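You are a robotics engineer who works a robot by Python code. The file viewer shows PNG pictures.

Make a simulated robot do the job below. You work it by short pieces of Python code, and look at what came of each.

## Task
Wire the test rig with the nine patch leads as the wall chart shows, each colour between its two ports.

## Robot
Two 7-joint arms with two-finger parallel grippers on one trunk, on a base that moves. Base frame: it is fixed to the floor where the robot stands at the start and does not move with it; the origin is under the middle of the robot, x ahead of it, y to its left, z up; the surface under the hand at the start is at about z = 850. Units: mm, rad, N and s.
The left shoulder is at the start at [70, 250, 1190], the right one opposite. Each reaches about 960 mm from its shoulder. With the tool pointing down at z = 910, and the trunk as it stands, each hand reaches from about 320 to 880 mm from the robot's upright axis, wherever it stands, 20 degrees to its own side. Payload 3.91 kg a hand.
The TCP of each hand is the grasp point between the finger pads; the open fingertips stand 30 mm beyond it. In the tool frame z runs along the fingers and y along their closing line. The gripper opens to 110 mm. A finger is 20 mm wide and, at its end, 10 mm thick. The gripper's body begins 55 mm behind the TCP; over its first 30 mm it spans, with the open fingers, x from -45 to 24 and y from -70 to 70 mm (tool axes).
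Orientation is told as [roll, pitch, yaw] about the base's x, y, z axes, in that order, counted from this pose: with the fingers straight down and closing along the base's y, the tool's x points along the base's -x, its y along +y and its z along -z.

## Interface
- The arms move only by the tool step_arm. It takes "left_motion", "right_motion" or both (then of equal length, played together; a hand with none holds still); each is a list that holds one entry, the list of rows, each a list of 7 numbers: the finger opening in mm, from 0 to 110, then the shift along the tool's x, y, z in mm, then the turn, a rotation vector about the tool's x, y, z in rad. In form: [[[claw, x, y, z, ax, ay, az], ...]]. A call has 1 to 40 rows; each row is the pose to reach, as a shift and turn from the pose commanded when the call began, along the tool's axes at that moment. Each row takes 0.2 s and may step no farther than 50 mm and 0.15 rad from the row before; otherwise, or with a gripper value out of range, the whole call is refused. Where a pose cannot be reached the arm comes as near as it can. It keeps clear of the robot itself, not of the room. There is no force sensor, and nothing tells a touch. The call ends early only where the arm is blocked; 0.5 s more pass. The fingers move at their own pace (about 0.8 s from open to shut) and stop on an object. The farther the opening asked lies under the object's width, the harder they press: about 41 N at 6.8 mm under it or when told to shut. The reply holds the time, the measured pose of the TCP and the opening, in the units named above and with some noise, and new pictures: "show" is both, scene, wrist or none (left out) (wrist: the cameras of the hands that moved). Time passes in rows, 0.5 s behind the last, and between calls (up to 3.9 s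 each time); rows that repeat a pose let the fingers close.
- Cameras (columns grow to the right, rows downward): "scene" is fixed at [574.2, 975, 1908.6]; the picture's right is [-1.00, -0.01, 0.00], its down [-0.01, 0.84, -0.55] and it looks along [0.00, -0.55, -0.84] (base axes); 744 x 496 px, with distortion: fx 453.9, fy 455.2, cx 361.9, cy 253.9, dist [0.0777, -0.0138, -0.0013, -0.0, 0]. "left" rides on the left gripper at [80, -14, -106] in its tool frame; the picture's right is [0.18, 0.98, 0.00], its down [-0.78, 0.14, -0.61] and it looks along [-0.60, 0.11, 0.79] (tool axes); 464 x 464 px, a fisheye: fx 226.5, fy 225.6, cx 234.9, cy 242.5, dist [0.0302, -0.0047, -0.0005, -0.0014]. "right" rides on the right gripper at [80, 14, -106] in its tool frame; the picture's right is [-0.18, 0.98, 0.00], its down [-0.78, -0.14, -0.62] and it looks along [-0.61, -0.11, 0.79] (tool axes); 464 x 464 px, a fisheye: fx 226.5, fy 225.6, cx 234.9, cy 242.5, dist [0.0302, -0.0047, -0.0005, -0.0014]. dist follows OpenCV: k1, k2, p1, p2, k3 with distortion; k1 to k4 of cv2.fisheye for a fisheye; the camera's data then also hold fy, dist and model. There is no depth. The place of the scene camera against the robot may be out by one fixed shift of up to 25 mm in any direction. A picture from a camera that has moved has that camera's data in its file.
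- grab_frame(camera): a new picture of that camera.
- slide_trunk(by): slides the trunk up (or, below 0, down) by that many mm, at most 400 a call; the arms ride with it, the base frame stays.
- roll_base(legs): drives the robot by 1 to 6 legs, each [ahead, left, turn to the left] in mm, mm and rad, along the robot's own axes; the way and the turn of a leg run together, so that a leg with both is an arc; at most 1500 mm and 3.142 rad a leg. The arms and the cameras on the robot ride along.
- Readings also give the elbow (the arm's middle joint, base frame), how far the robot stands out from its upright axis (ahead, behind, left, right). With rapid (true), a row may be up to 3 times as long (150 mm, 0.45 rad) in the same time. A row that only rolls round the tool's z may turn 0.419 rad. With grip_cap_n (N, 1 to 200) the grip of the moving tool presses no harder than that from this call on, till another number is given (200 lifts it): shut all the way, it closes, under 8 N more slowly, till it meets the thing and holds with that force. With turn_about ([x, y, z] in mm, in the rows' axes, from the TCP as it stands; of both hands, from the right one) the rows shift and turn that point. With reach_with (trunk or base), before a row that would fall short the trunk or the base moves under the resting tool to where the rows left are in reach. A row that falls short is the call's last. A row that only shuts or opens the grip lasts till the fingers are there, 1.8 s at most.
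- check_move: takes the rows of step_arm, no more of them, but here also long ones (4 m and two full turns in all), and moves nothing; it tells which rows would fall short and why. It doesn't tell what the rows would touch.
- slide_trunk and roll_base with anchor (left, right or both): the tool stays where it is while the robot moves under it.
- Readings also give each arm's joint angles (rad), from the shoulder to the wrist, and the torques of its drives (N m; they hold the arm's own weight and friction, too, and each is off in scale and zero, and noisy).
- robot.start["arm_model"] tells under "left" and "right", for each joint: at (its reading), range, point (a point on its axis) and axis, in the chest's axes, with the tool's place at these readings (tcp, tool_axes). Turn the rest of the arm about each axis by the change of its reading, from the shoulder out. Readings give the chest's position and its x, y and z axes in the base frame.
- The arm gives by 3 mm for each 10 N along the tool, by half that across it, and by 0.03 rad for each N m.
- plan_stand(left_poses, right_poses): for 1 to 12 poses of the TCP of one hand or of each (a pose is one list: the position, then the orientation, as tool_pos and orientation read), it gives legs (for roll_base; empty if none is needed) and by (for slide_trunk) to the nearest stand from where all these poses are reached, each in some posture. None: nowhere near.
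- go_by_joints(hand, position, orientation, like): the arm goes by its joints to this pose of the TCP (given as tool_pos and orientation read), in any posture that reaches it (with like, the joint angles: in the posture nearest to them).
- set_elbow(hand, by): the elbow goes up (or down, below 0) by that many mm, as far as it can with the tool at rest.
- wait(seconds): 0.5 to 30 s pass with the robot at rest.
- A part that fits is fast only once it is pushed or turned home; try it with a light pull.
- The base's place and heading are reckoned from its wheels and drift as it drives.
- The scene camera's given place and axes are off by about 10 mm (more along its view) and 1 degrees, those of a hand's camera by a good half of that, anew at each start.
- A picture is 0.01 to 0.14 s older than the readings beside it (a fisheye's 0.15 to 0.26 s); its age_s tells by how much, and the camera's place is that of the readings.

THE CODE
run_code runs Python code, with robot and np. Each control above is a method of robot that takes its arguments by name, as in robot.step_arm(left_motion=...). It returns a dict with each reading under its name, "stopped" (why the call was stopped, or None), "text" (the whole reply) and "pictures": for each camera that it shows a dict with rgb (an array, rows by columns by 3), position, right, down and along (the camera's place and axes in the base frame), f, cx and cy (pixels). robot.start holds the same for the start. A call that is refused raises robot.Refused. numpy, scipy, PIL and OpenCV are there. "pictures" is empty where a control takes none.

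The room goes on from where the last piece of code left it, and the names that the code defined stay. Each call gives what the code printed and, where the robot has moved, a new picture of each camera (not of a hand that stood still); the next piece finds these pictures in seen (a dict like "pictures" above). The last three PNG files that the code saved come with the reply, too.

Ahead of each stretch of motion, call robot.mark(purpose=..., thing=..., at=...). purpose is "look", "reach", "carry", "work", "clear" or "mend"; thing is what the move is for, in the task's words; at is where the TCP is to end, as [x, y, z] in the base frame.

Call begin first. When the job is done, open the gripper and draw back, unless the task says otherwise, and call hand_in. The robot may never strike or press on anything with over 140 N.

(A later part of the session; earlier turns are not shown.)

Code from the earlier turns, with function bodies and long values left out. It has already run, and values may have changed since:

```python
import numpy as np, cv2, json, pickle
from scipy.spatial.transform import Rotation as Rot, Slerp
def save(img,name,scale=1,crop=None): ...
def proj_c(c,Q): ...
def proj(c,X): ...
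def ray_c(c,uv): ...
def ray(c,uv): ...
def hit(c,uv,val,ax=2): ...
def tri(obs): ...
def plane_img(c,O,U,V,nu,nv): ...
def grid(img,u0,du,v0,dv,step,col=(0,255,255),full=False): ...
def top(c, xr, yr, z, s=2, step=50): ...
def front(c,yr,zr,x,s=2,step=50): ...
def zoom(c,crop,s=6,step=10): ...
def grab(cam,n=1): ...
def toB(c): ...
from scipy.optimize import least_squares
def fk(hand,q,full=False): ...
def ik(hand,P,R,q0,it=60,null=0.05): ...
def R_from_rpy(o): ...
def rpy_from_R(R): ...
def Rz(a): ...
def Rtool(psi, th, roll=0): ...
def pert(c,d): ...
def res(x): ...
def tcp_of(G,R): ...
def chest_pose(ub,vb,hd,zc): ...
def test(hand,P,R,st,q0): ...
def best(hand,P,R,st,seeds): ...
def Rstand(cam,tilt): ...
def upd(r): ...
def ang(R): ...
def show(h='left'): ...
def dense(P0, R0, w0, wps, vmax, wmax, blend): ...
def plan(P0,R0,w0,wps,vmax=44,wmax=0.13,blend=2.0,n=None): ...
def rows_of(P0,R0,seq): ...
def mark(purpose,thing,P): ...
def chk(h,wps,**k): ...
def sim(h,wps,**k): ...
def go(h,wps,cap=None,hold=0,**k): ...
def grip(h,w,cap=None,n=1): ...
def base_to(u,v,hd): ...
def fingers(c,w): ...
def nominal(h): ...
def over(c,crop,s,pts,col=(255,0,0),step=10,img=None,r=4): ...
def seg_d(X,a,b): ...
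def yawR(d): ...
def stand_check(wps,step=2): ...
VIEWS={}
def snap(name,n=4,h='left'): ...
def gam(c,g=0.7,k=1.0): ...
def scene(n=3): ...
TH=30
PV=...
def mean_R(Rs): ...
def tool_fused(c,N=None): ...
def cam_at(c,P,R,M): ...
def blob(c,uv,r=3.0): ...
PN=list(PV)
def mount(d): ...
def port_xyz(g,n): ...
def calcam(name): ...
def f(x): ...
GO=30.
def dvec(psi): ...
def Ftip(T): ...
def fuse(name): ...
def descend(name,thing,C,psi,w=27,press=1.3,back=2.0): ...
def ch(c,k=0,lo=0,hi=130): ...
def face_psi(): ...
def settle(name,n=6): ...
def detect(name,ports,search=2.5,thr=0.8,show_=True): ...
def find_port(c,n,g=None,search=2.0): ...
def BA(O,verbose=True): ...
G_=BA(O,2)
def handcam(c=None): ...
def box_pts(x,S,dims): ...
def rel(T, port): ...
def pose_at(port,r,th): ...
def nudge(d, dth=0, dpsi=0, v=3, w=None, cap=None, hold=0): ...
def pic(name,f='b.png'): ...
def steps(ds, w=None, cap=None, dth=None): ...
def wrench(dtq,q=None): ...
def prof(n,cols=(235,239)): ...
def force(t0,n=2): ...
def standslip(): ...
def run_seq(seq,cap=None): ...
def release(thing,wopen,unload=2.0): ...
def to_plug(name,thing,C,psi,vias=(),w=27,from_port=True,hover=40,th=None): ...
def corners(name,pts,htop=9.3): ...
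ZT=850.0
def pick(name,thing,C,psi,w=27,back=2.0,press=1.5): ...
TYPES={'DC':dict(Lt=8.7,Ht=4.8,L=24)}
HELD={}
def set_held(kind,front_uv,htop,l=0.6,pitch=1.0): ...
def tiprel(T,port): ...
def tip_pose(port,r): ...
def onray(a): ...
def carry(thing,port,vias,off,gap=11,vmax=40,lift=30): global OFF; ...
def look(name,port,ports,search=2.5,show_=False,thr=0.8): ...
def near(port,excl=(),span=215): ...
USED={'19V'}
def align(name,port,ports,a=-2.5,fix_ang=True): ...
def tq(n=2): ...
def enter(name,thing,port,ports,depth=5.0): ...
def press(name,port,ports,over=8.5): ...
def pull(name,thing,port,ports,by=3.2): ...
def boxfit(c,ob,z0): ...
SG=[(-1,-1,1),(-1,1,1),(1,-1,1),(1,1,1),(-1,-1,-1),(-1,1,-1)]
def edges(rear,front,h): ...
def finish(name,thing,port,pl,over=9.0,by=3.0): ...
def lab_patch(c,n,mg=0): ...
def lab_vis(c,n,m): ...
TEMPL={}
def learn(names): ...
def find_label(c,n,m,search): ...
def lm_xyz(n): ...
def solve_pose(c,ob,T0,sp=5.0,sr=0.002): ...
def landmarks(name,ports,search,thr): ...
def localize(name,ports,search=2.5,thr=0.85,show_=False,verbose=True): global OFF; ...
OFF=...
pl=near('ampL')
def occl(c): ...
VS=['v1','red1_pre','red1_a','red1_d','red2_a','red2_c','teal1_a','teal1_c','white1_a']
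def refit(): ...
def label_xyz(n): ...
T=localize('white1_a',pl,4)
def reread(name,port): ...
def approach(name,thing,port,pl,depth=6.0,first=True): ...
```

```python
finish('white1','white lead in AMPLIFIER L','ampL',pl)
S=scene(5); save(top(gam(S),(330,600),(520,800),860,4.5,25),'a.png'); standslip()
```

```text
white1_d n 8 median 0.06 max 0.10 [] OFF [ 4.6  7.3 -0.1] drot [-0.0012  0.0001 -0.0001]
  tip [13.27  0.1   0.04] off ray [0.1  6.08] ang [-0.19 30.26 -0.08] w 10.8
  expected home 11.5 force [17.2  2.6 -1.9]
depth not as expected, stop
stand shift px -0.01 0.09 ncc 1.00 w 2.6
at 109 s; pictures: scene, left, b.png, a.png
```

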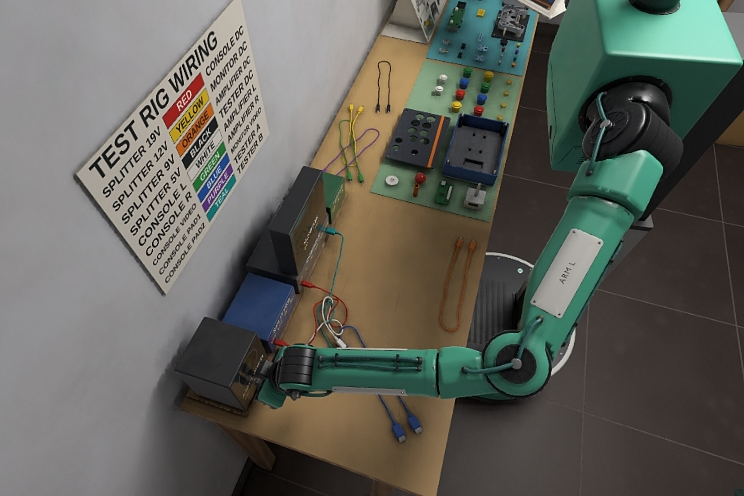

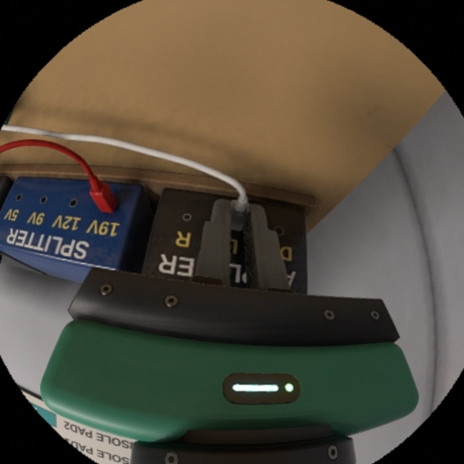

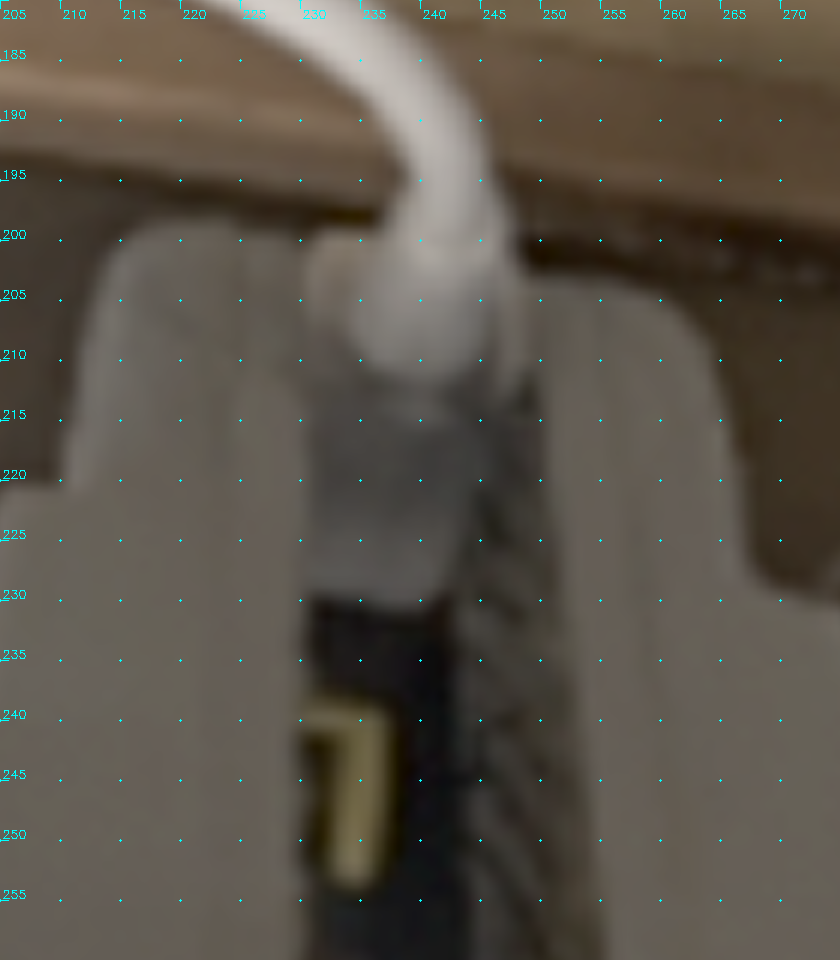

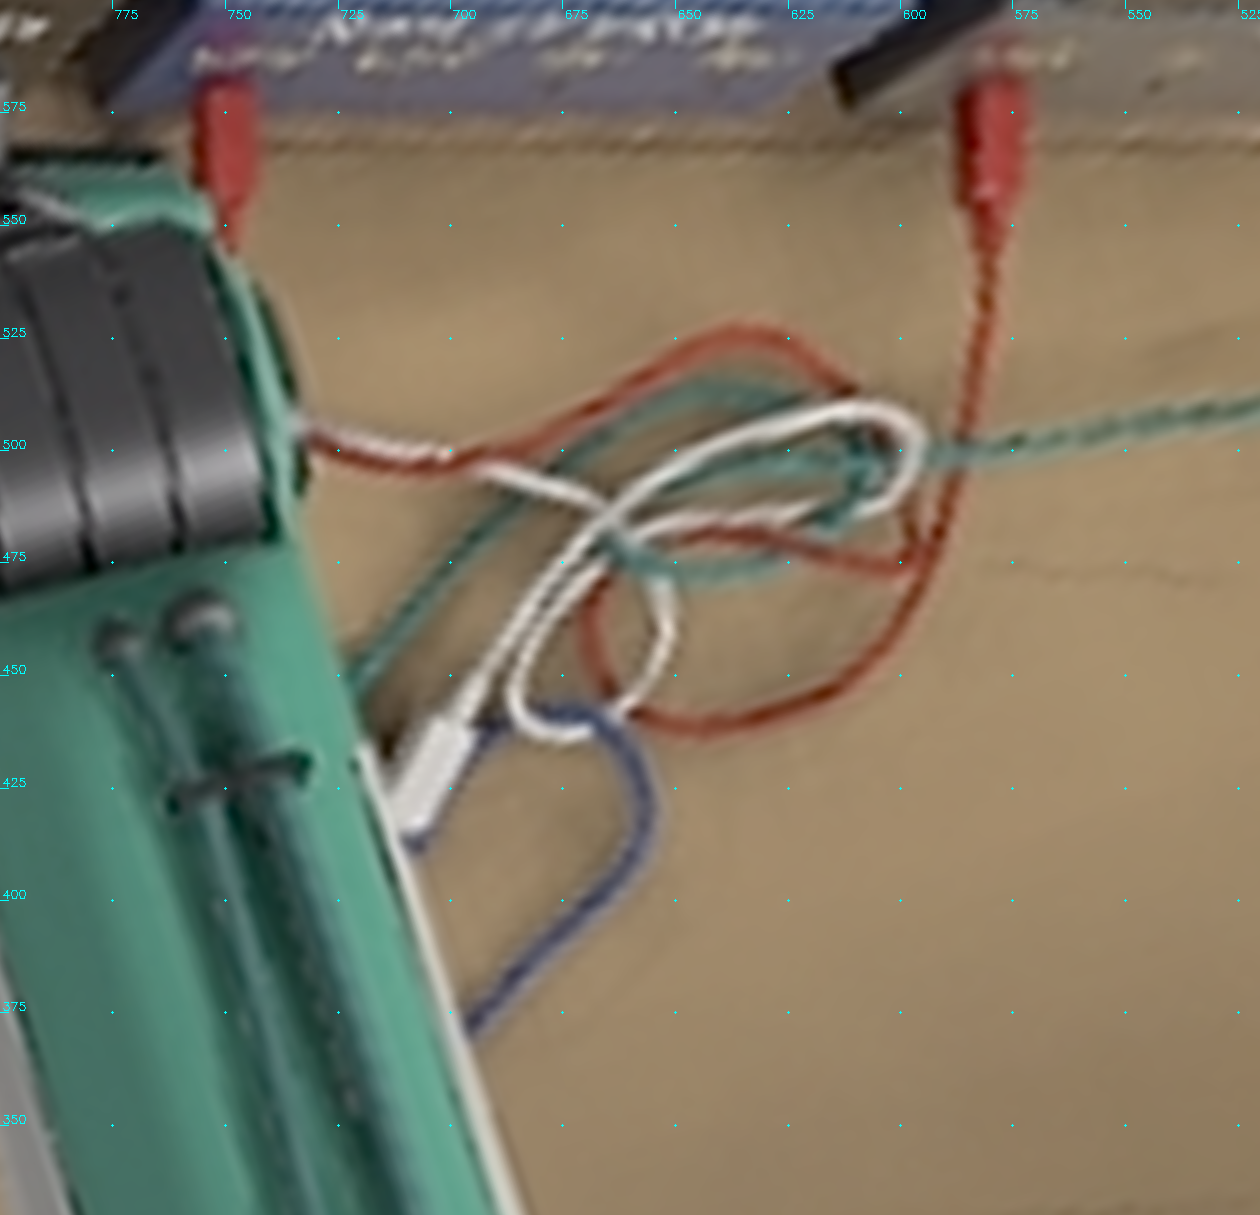

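```python
TYPES['RCA']['Ht']=5.4; TYPES['RCA']['Lt']=12.5
r=pull('white1_e','white lead in AMPLIFIER L','ampL',pl,3.0)
if r[0]>HELD['home']-0.5:
    USED.add('ampL'); release('white lead in AMPLIFIER L',21); snap('white1_open',4)
    to_plug('teal2','teal lead, second plug',(405,755),118,[([455,830,975],45)],w=34,hover=70);
    save(zoom(gam(VIEWS['teal2_pre']),(0,0,464,464),2.5,50),'a.png')
    S=scene(4); save(top(gam(S),(130,620),(380,960),856,2.5,50),'c.png')
```

```text
white1_e n 8 median 0.05 max 0.10 [] OFF [ 4.4  6.4 -1.2] drot [-0.0004  0.0002  0.0004]
  tip [13.08  0.12  0.23] off ray [0.12 6.18] ang [ 0.01 31.38  0.05] w 10.8
  moved by -0.19 force [-2.3 -0.5 -1.3]
sim rows 22 q end [ 0.63  1.01 -0.91  1.64  0.76 -1.82  2.38] min margin 0.15 err 0.0
left t 116.9 P [412.5 738.3 950.5] G [405.4 751.4 924.5] psi,th,roll [118.11  29.79   0.15] w 33.9 q [ 0.48  0.92 -0.65  1.65  0.62 -1.91  2.28] el [  98.  743. 1134.] chest z 1349.0
at 117 s; pictures: scene, left, b.png, a.png, c.png
```

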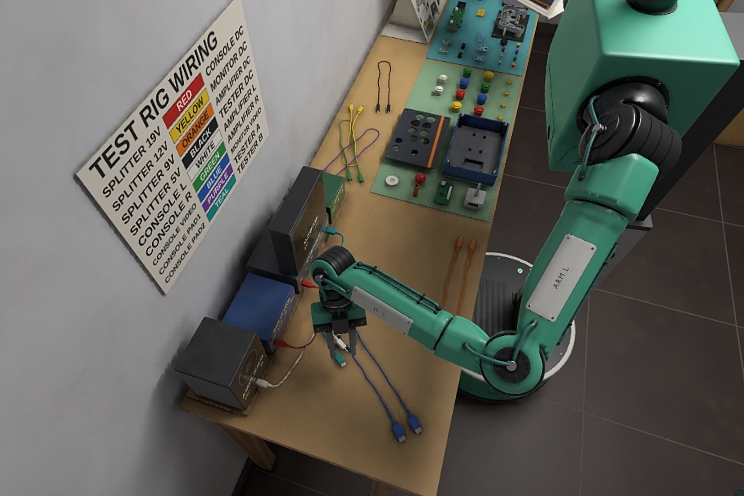

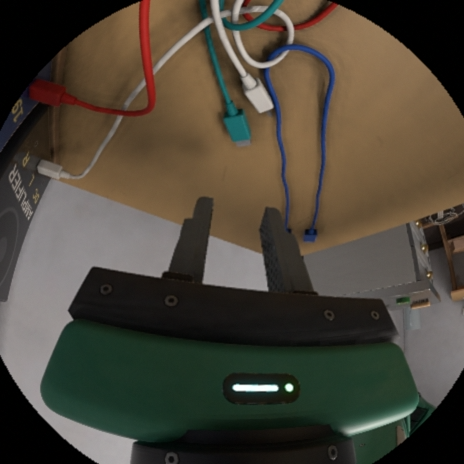

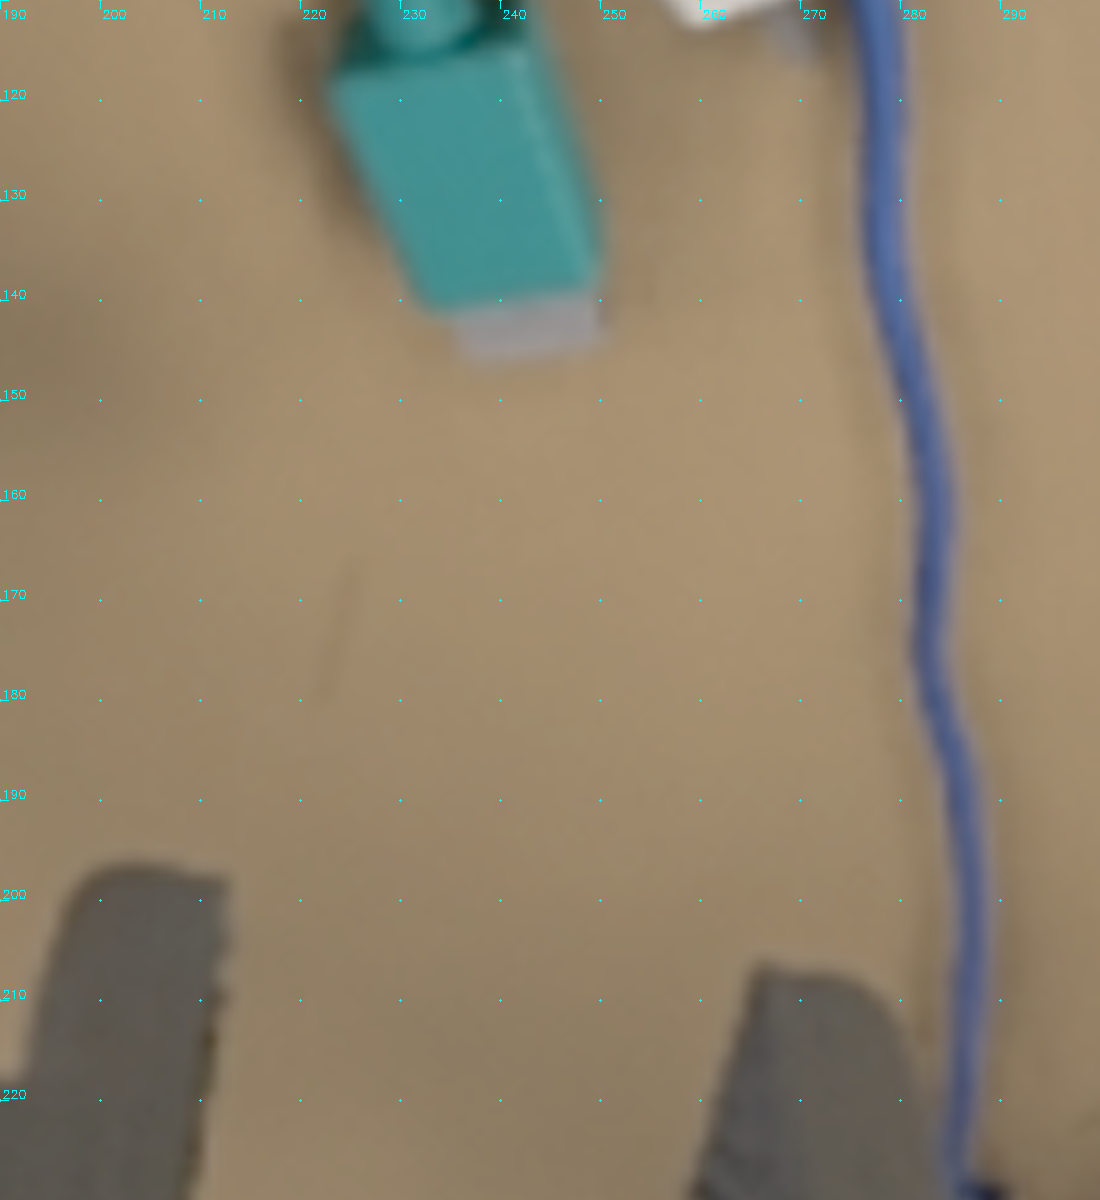

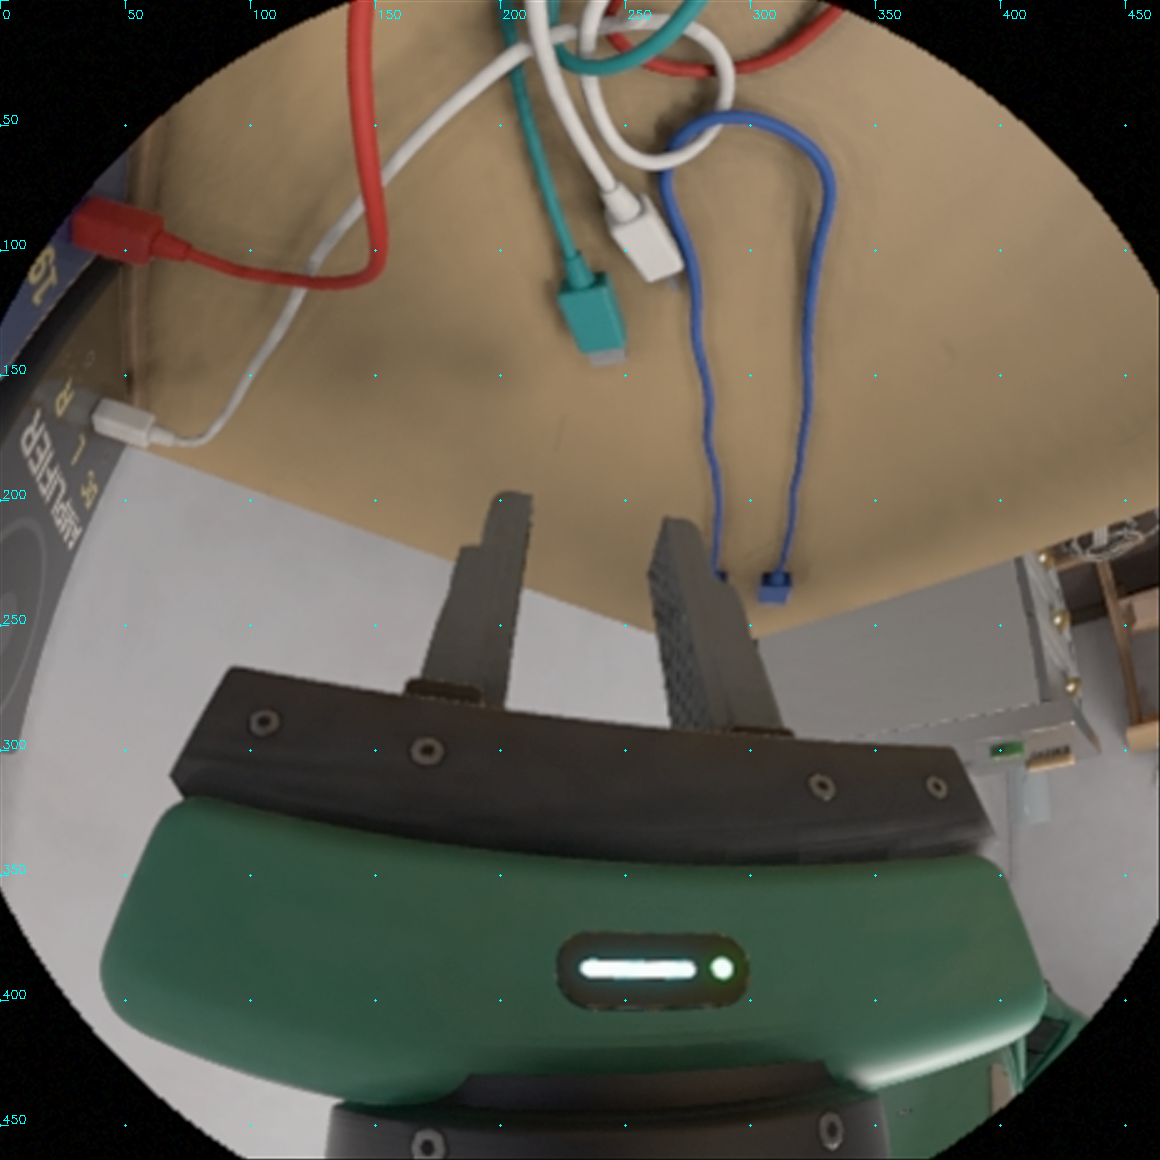

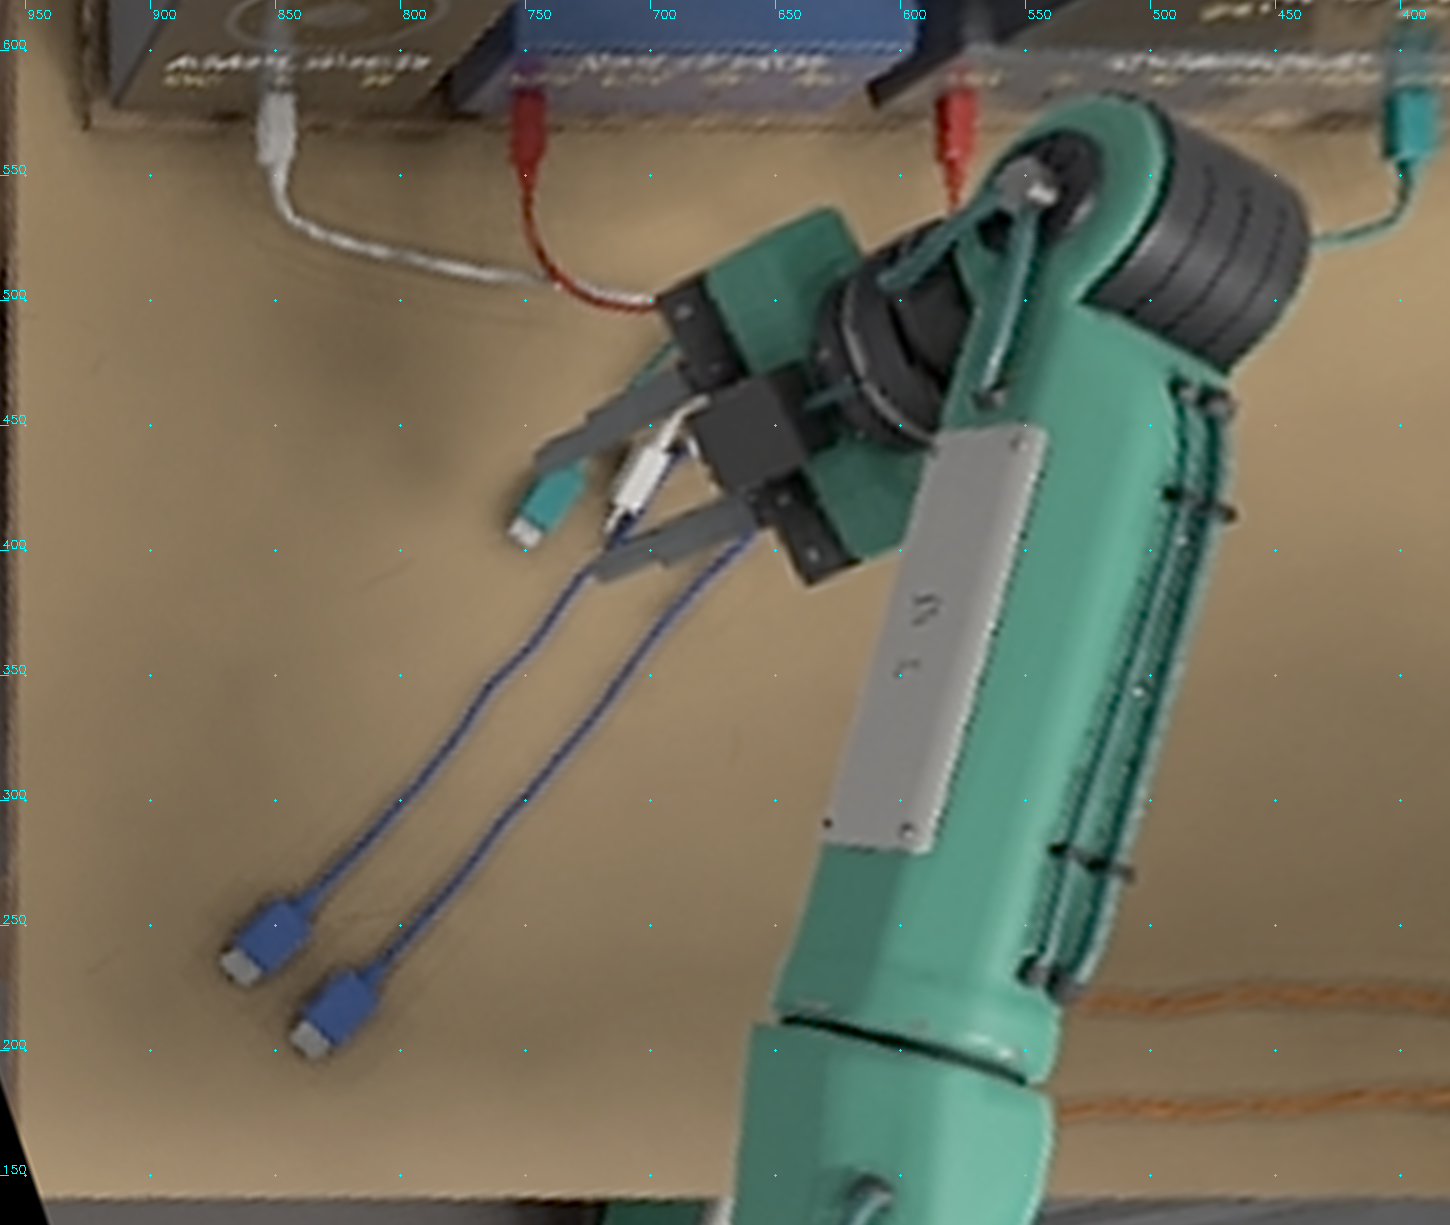

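```python
c=snap('teal2_pre',6); c=calcam('teal2_pre')
save(zoom(gam(c,0.8),(225,60,290,150),14,5),'a.png')
save(zoom(gam(c,0.7),(170,0,340,130),8,10),'b.png')
```

```text
at 117 s; pictures: a.png, b.png
```

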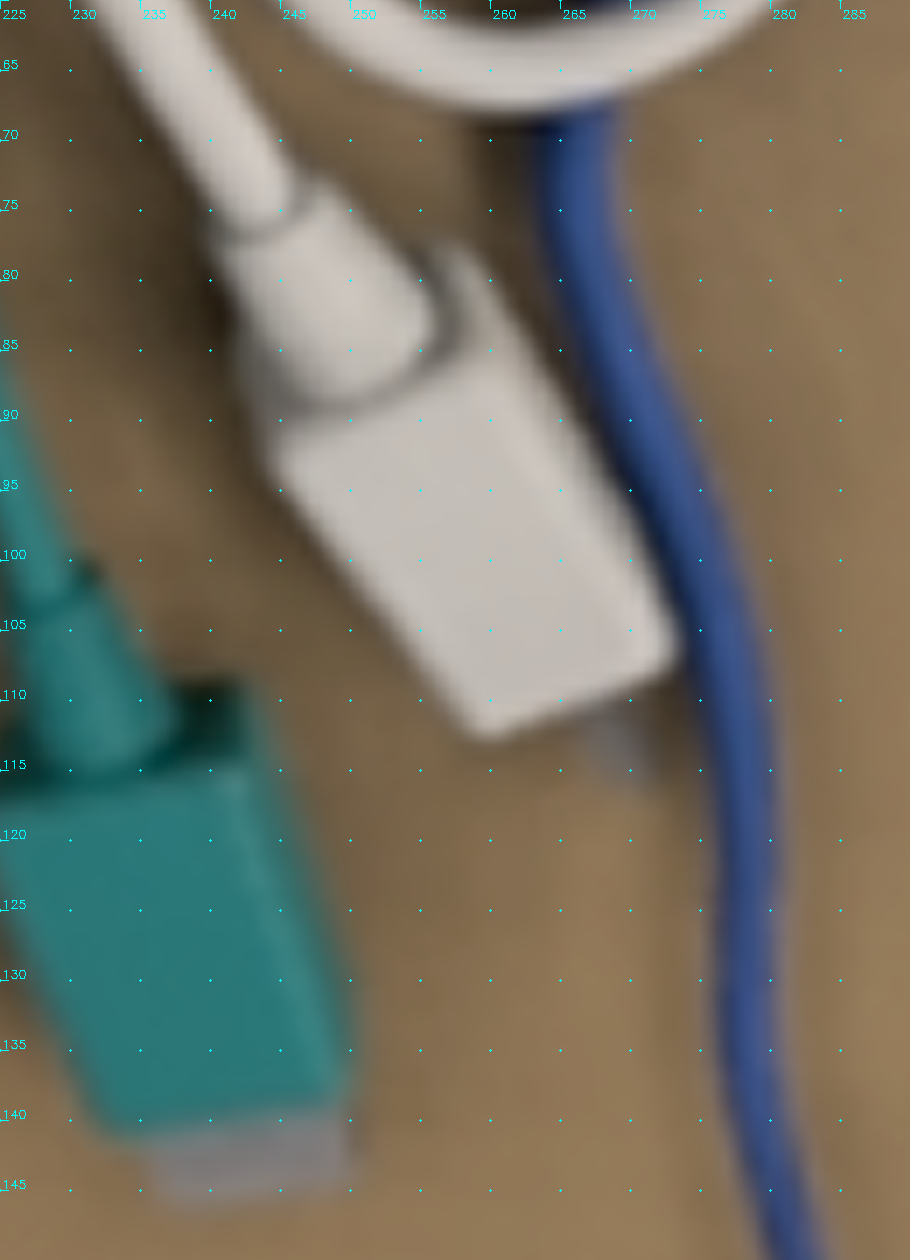

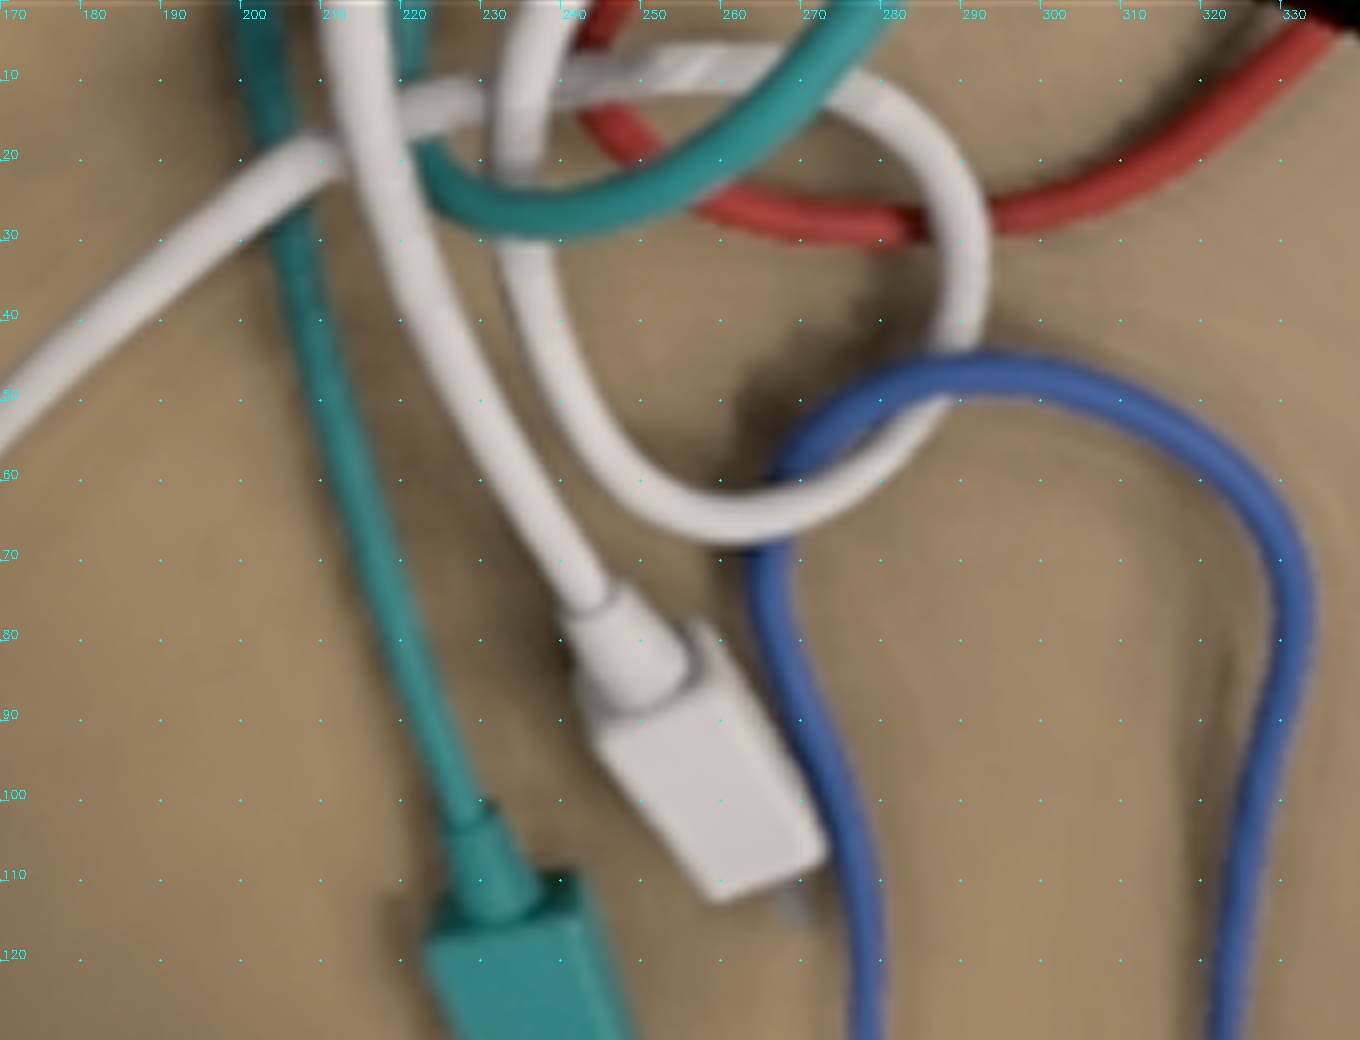

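```python
import inspect
import types
names=[n for n,f in globals().items() if isinstance(f,types.FunctionType) and f.__module__==pick.__module__]
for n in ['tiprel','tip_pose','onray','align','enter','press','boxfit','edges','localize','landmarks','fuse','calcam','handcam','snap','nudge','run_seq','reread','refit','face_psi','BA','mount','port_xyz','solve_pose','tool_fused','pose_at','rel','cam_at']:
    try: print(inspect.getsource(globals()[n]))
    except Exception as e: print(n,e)
print(G_, TH, GO, OFF, SG)
c=snap('white2_pre',4); fuse('white2_pre')
save(gam(c,0.6)['rgb'] if isinstance(gam(c,0.6),dict) else gam(c,0.6),'a.png',2)
save(zoom(gam(c,0.6),(200,55,300,165),10,10),'b.png')
```

```text
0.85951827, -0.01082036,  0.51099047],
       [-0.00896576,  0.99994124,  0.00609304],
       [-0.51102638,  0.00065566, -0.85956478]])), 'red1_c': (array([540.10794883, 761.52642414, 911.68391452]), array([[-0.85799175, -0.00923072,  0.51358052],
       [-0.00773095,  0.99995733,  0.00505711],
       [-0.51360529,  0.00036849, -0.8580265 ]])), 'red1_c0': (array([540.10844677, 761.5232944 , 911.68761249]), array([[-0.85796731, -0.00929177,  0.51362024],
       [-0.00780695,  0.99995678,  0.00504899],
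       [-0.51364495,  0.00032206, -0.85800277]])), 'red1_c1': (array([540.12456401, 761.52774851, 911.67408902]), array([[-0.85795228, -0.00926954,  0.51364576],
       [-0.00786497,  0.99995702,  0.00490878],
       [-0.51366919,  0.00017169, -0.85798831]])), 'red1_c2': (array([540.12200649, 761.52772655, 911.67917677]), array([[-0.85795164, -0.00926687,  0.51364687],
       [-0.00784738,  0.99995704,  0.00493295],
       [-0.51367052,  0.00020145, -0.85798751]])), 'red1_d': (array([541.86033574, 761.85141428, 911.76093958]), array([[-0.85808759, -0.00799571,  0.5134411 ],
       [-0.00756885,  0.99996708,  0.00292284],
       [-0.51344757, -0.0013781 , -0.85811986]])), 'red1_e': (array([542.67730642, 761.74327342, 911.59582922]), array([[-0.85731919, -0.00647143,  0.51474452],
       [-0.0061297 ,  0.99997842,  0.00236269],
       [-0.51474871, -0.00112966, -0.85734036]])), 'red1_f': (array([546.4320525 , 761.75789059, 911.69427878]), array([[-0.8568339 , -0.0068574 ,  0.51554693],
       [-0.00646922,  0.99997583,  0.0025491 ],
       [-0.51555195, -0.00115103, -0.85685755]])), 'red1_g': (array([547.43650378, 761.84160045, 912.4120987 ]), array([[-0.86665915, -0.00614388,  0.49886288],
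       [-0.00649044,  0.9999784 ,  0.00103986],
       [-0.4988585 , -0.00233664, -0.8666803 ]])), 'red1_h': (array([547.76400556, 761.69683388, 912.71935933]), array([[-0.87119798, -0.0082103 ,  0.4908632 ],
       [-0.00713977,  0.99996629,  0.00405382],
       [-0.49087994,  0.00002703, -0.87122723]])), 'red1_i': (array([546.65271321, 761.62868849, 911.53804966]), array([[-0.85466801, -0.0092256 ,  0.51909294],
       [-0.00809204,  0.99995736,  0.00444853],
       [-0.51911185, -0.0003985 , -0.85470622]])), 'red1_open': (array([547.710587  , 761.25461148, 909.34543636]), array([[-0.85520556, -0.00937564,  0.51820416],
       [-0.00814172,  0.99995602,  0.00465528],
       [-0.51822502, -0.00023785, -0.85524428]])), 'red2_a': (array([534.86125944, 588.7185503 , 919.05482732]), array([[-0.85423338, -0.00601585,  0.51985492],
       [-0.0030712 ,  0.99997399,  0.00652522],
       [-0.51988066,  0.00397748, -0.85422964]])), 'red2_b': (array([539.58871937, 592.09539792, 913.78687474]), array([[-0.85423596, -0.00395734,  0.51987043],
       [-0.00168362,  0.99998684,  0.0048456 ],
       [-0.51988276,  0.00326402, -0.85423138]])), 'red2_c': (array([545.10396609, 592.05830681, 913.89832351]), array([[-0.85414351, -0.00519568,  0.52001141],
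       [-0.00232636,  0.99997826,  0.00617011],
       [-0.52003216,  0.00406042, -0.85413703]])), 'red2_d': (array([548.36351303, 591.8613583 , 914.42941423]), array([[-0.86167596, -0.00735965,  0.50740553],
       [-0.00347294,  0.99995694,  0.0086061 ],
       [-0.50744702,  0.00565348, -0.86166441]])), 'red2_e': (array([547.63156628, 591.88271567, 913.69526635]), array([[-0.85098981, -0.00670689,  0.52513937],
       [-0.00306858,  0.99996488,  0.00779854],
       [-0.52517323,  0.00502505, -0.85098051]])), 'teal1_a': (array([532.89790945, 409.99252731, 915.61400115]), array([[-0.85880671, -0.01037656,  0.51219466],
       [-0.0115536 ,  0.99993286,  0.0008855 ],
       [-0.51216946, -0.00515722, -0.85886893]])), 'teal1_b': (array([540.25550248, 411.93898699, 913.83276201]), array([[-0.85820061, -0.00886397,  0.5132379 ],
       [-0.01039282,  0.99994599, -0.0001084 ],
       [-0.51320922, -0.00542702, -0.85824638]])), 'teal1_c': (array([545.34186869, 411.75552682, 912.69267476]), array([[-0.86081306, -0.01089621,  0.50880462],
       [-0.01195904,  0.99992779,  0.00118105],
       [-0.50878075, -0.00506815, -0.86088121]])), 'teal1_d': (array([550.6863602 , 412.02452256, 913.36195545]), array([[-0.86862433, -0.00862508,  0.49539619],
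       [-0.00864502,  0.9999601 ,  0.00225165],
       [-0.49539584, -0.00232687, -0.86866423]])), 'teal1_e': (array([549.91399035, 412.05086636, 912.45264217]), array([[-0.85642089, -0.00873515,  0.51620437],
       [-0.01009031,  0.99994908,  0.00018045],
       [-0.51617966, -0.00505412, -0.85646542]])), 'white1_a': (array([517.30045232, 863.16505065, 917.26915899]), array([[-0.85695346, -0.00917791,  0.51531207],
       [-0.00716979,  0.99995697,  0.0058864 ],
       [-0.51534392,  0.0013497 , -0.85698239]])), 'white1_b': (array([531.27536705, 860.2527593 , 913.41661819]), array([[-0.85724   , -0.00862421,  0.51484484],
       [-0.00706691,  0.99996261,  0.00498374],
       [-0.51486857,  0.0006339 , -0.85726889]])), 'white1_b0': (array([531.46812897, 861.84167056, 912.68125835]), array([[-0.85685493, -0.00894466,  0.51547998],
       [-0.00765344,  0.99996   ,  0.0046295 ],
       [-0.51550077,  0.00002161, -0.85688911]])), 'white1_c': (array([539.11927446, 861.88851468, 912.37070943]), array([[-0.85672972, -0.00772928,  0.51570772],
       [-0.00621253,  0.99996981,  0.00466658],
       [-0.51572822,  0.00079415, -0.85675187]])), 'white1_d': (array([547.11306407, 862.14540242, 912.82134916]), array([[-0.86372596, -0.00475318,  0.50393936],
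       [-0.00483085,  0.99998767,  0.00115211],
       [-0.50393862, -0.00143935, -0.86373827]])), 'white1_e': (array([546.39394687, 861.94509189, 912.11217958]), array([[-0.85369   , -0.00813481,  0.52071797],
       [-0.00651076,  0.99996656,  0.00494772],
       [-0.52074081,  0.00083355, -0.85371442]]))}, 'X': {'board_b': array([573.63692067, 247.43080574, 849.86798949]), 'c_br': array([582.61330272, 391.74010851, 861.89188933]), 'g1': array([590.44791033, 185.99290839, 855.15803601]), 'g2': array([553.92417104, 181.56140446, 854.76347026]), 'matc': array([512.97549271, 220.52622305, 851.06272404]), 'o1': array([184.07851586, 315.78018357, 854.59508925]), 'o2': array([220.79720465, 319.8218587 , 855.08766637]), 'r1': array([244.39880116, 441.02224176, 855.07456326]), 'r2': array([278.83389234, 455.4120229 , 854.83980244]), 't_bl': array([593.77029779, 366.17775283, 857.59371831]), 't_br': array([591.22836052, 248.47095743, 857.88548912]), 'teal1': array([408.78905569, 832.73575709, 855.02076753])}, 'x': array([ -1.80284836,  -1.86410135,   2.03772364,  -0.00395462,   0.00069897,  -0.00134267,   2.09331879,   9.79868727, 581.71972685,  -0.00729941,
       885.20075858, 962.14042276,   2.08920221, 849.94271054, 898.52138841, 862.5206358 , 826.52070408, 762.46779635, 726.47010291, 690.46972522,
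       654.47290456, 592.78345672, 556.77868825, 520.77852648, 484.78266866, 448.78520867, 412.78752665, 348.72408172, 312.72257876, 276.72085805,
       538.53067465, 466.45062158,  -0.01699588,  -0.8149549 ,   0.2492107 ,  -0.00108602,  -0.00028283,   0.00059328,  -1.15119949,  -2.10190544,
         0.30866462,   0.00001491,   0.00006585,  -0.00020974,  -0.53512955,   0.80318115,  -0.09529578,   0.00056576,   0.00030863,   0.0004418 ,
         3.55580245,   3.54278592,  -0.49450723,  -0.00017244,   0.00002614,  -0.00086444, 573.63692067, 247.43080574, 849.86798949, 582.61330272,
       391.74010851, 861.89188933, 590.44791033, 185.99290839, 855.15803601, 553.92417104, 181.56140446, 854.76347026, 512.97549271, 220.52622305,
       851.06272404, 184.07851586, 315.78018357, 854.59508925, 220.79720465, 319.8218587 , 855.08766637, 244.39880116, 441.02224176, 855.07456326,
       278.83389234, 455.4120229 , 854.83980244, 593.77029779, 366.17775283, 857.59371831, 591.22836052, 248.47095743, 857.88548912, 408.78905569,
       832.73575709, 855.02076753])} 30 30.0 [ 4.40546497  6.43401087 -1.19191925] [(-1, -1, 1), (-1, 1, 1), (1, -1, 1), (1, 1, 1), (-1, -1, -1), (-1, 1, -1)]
at 117 s; pictures: a.png, b.png
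```

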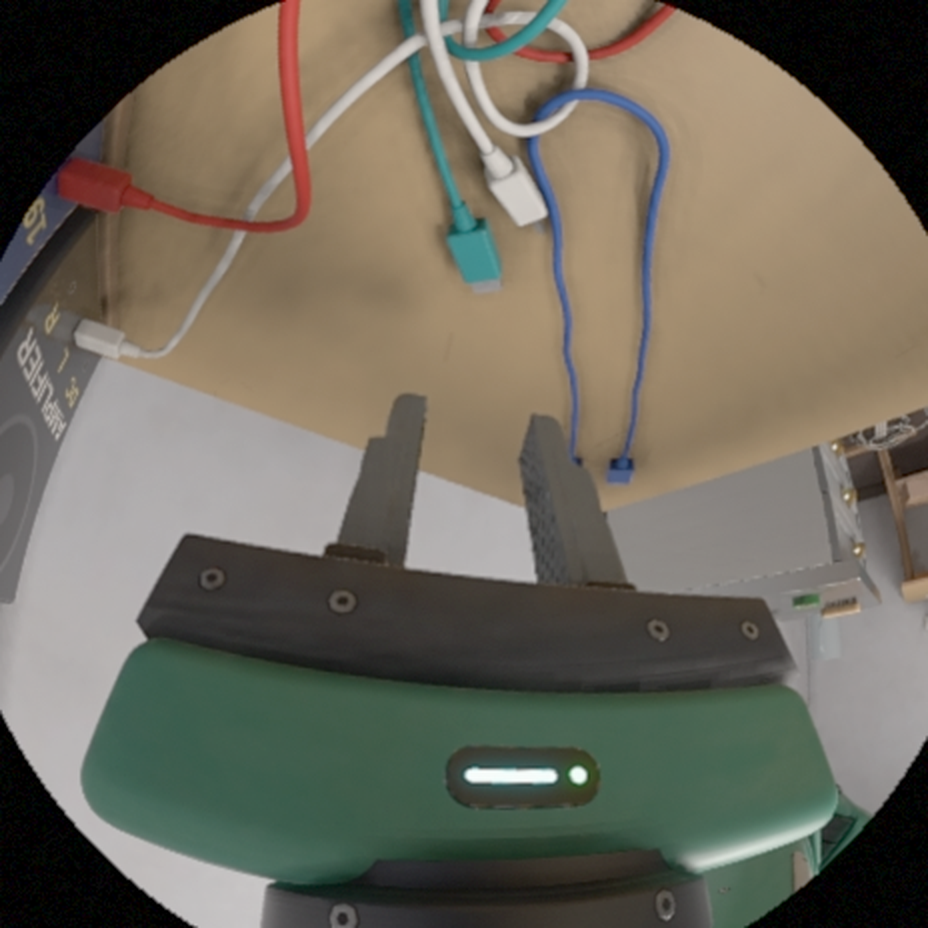

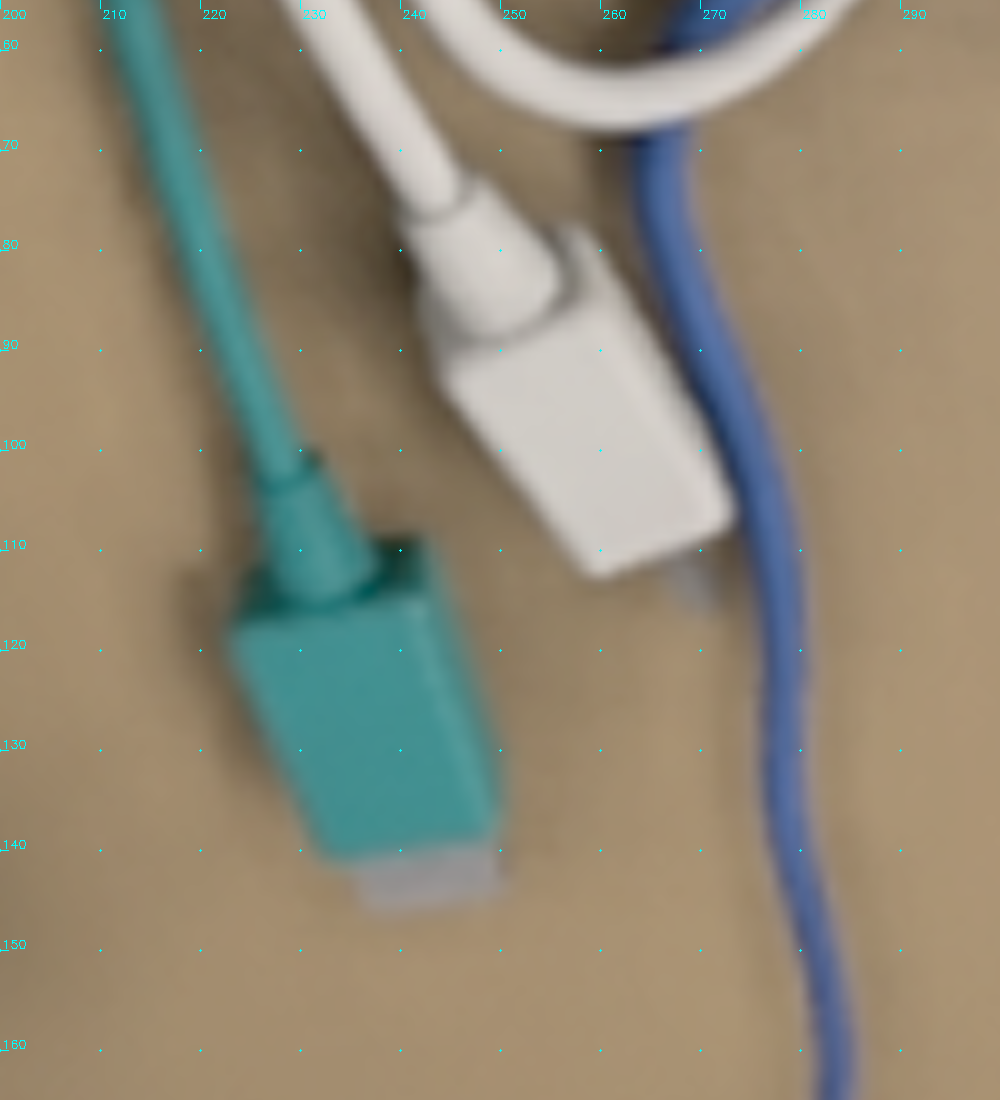

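```python
cc=calcam('white2_pre')
pts6=[(243.8,92.5),(259.5,85.5),(259,113.2),(273.5,107.7),(241.8,84.5),(257.7,77.3)]
def boxfit6(cc,ob,dims,x0,zmin=None):
    def pose(x): return x[:3],Rot.from_euler('ZYX',x[3:6]).as_matrix()
    def f(x):
        P,R=pose(x); r=np.concatenate([proj(cc,P+R@(np.array(s)*dims/2))[0]-uv for s,uv in ob])/0.4
        return r
    s=least_squares(f,x0); P,R=pose(s.x)
    cs=np.array([P+R@(np.array([i,j,k])*dims/2) for i in(-1,1) for j in(-1,1) for k in(-1,1)])
    print(dims,'P',P.round(1),'ypr',np.degrees(s.x[3:]).round(1),'res',np.abs(s.fun*0.4).max().round(2),'zmin %.1f'%(cs[:,2].min()-ZT))
    return P,R
for dims in ([26,12,10],[26,12,11],[26,12,12],[26,13,11],[24,12,10]):
    boxfit6(cc,list(zip(SG,pts6)),np.array(dims,float),[428,705,856,np.radians(147),0,0])
S=scene(3)
save(top(gam(S),(330,600),(540,900),ZT+6,3.2,20),'a.png')
save(top(gam(cc,0.6),(380,520),(600,780),ZT+6,6,10),'b.png')
```

```text
[26. 12. 10.] P [424.7 710.9 846.5] ypr [155.9  14.8  -4.5] res 0.56 zmin -12.1
[26. 12. 11.] P [423.3 712.6 842.6] ypr [156.3  13.3  -4.9] res 0.85 zmin -16.2
[26. 12. 12.] P [421.9 714.3 838.7] ypr [156.6  11.7  -5.4] res 1.11 zmin -20.3
[26. 13. 11.] P [421.5 714.6 838. ] ypr [157.1  11.6  -4.1] res 0.36 zmin -20.4
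[24. 12. 10.] P [426.5 708.7 851.2] ypr [157.   11.8  -4. ] res 0.33 zmin -6.6
at 117 s; pictures: a.png, b.png
```

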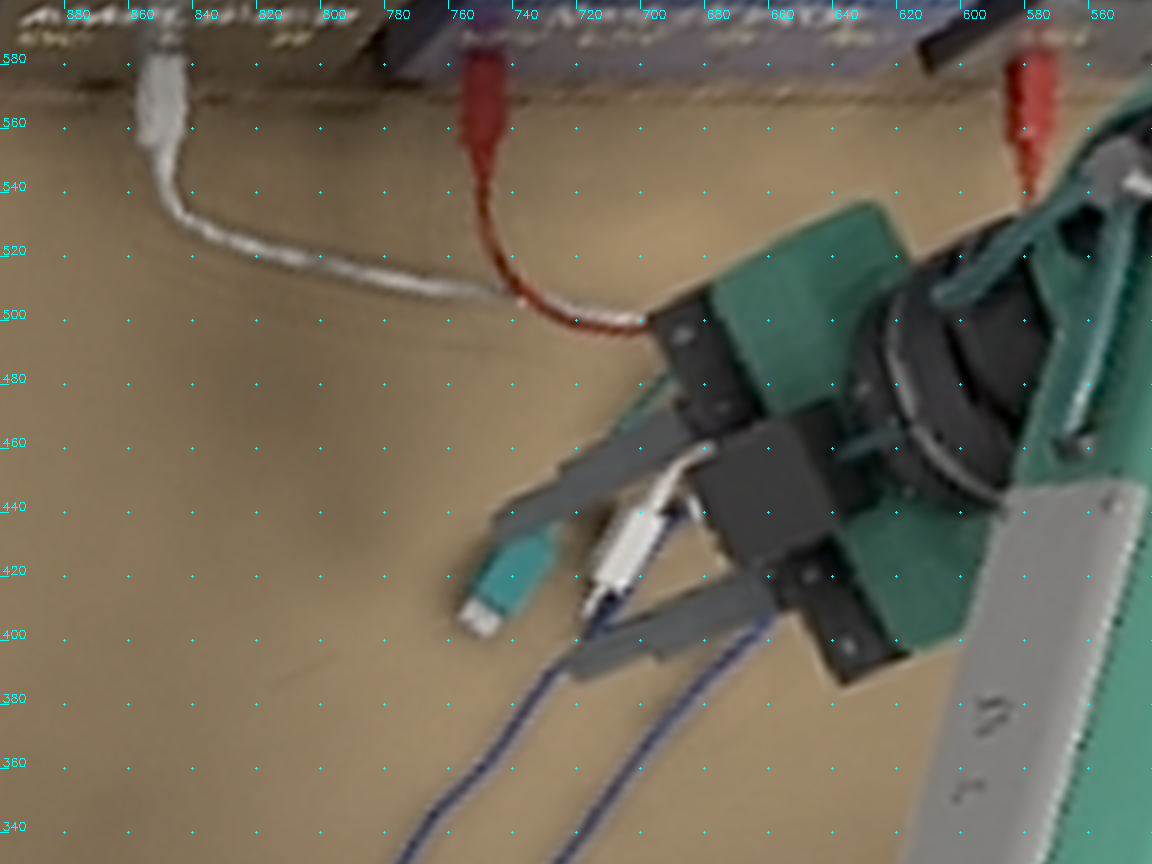

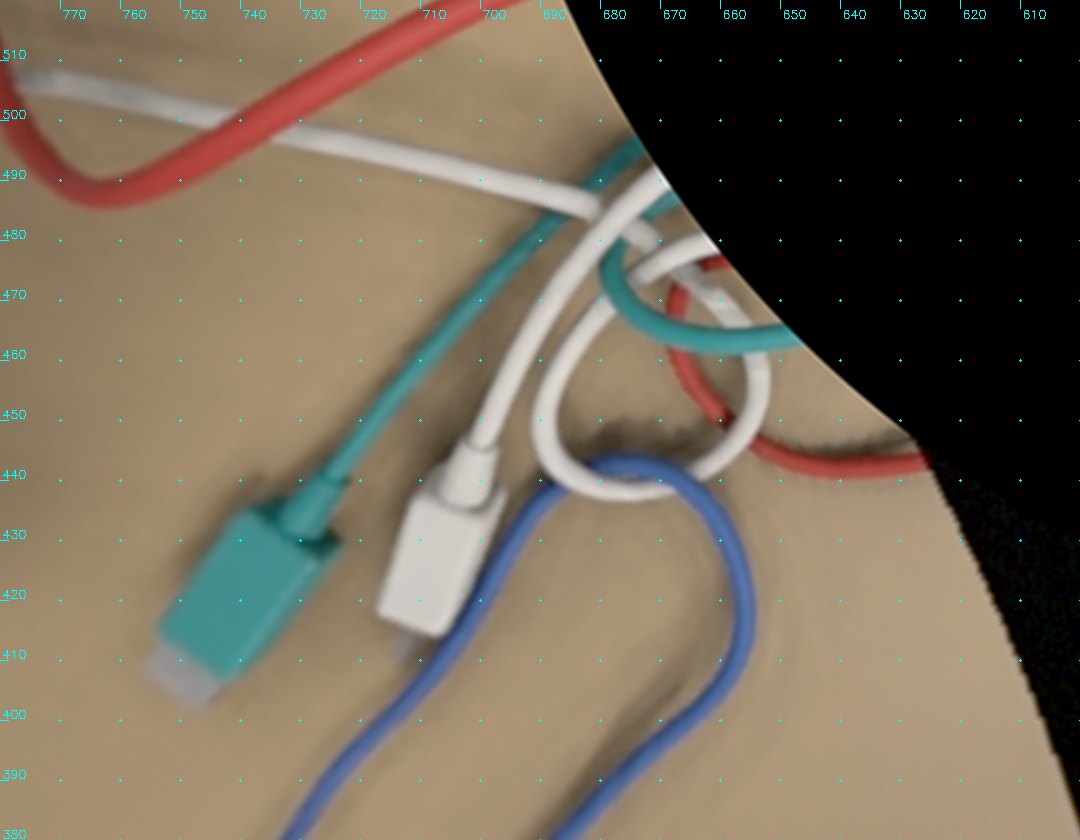

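```python
save(zoom(gam(VIEWS['white1_pre'],0.6),(205,120,275,200),14,5),'a.png')
save(np.hstack([zoom(gam(VIEWS[n],0.55,1.2),(214,180,262,240),14,5) for n in('white1_down','white1_grip')]),'b.png')
save(zoom(gam(VIEWS['white2_pre'],0.9,1.0),(232,66,284,122),18,5),'c.png')
```

```text
at 117 s; pictures: a.png, b.png, c.png
```

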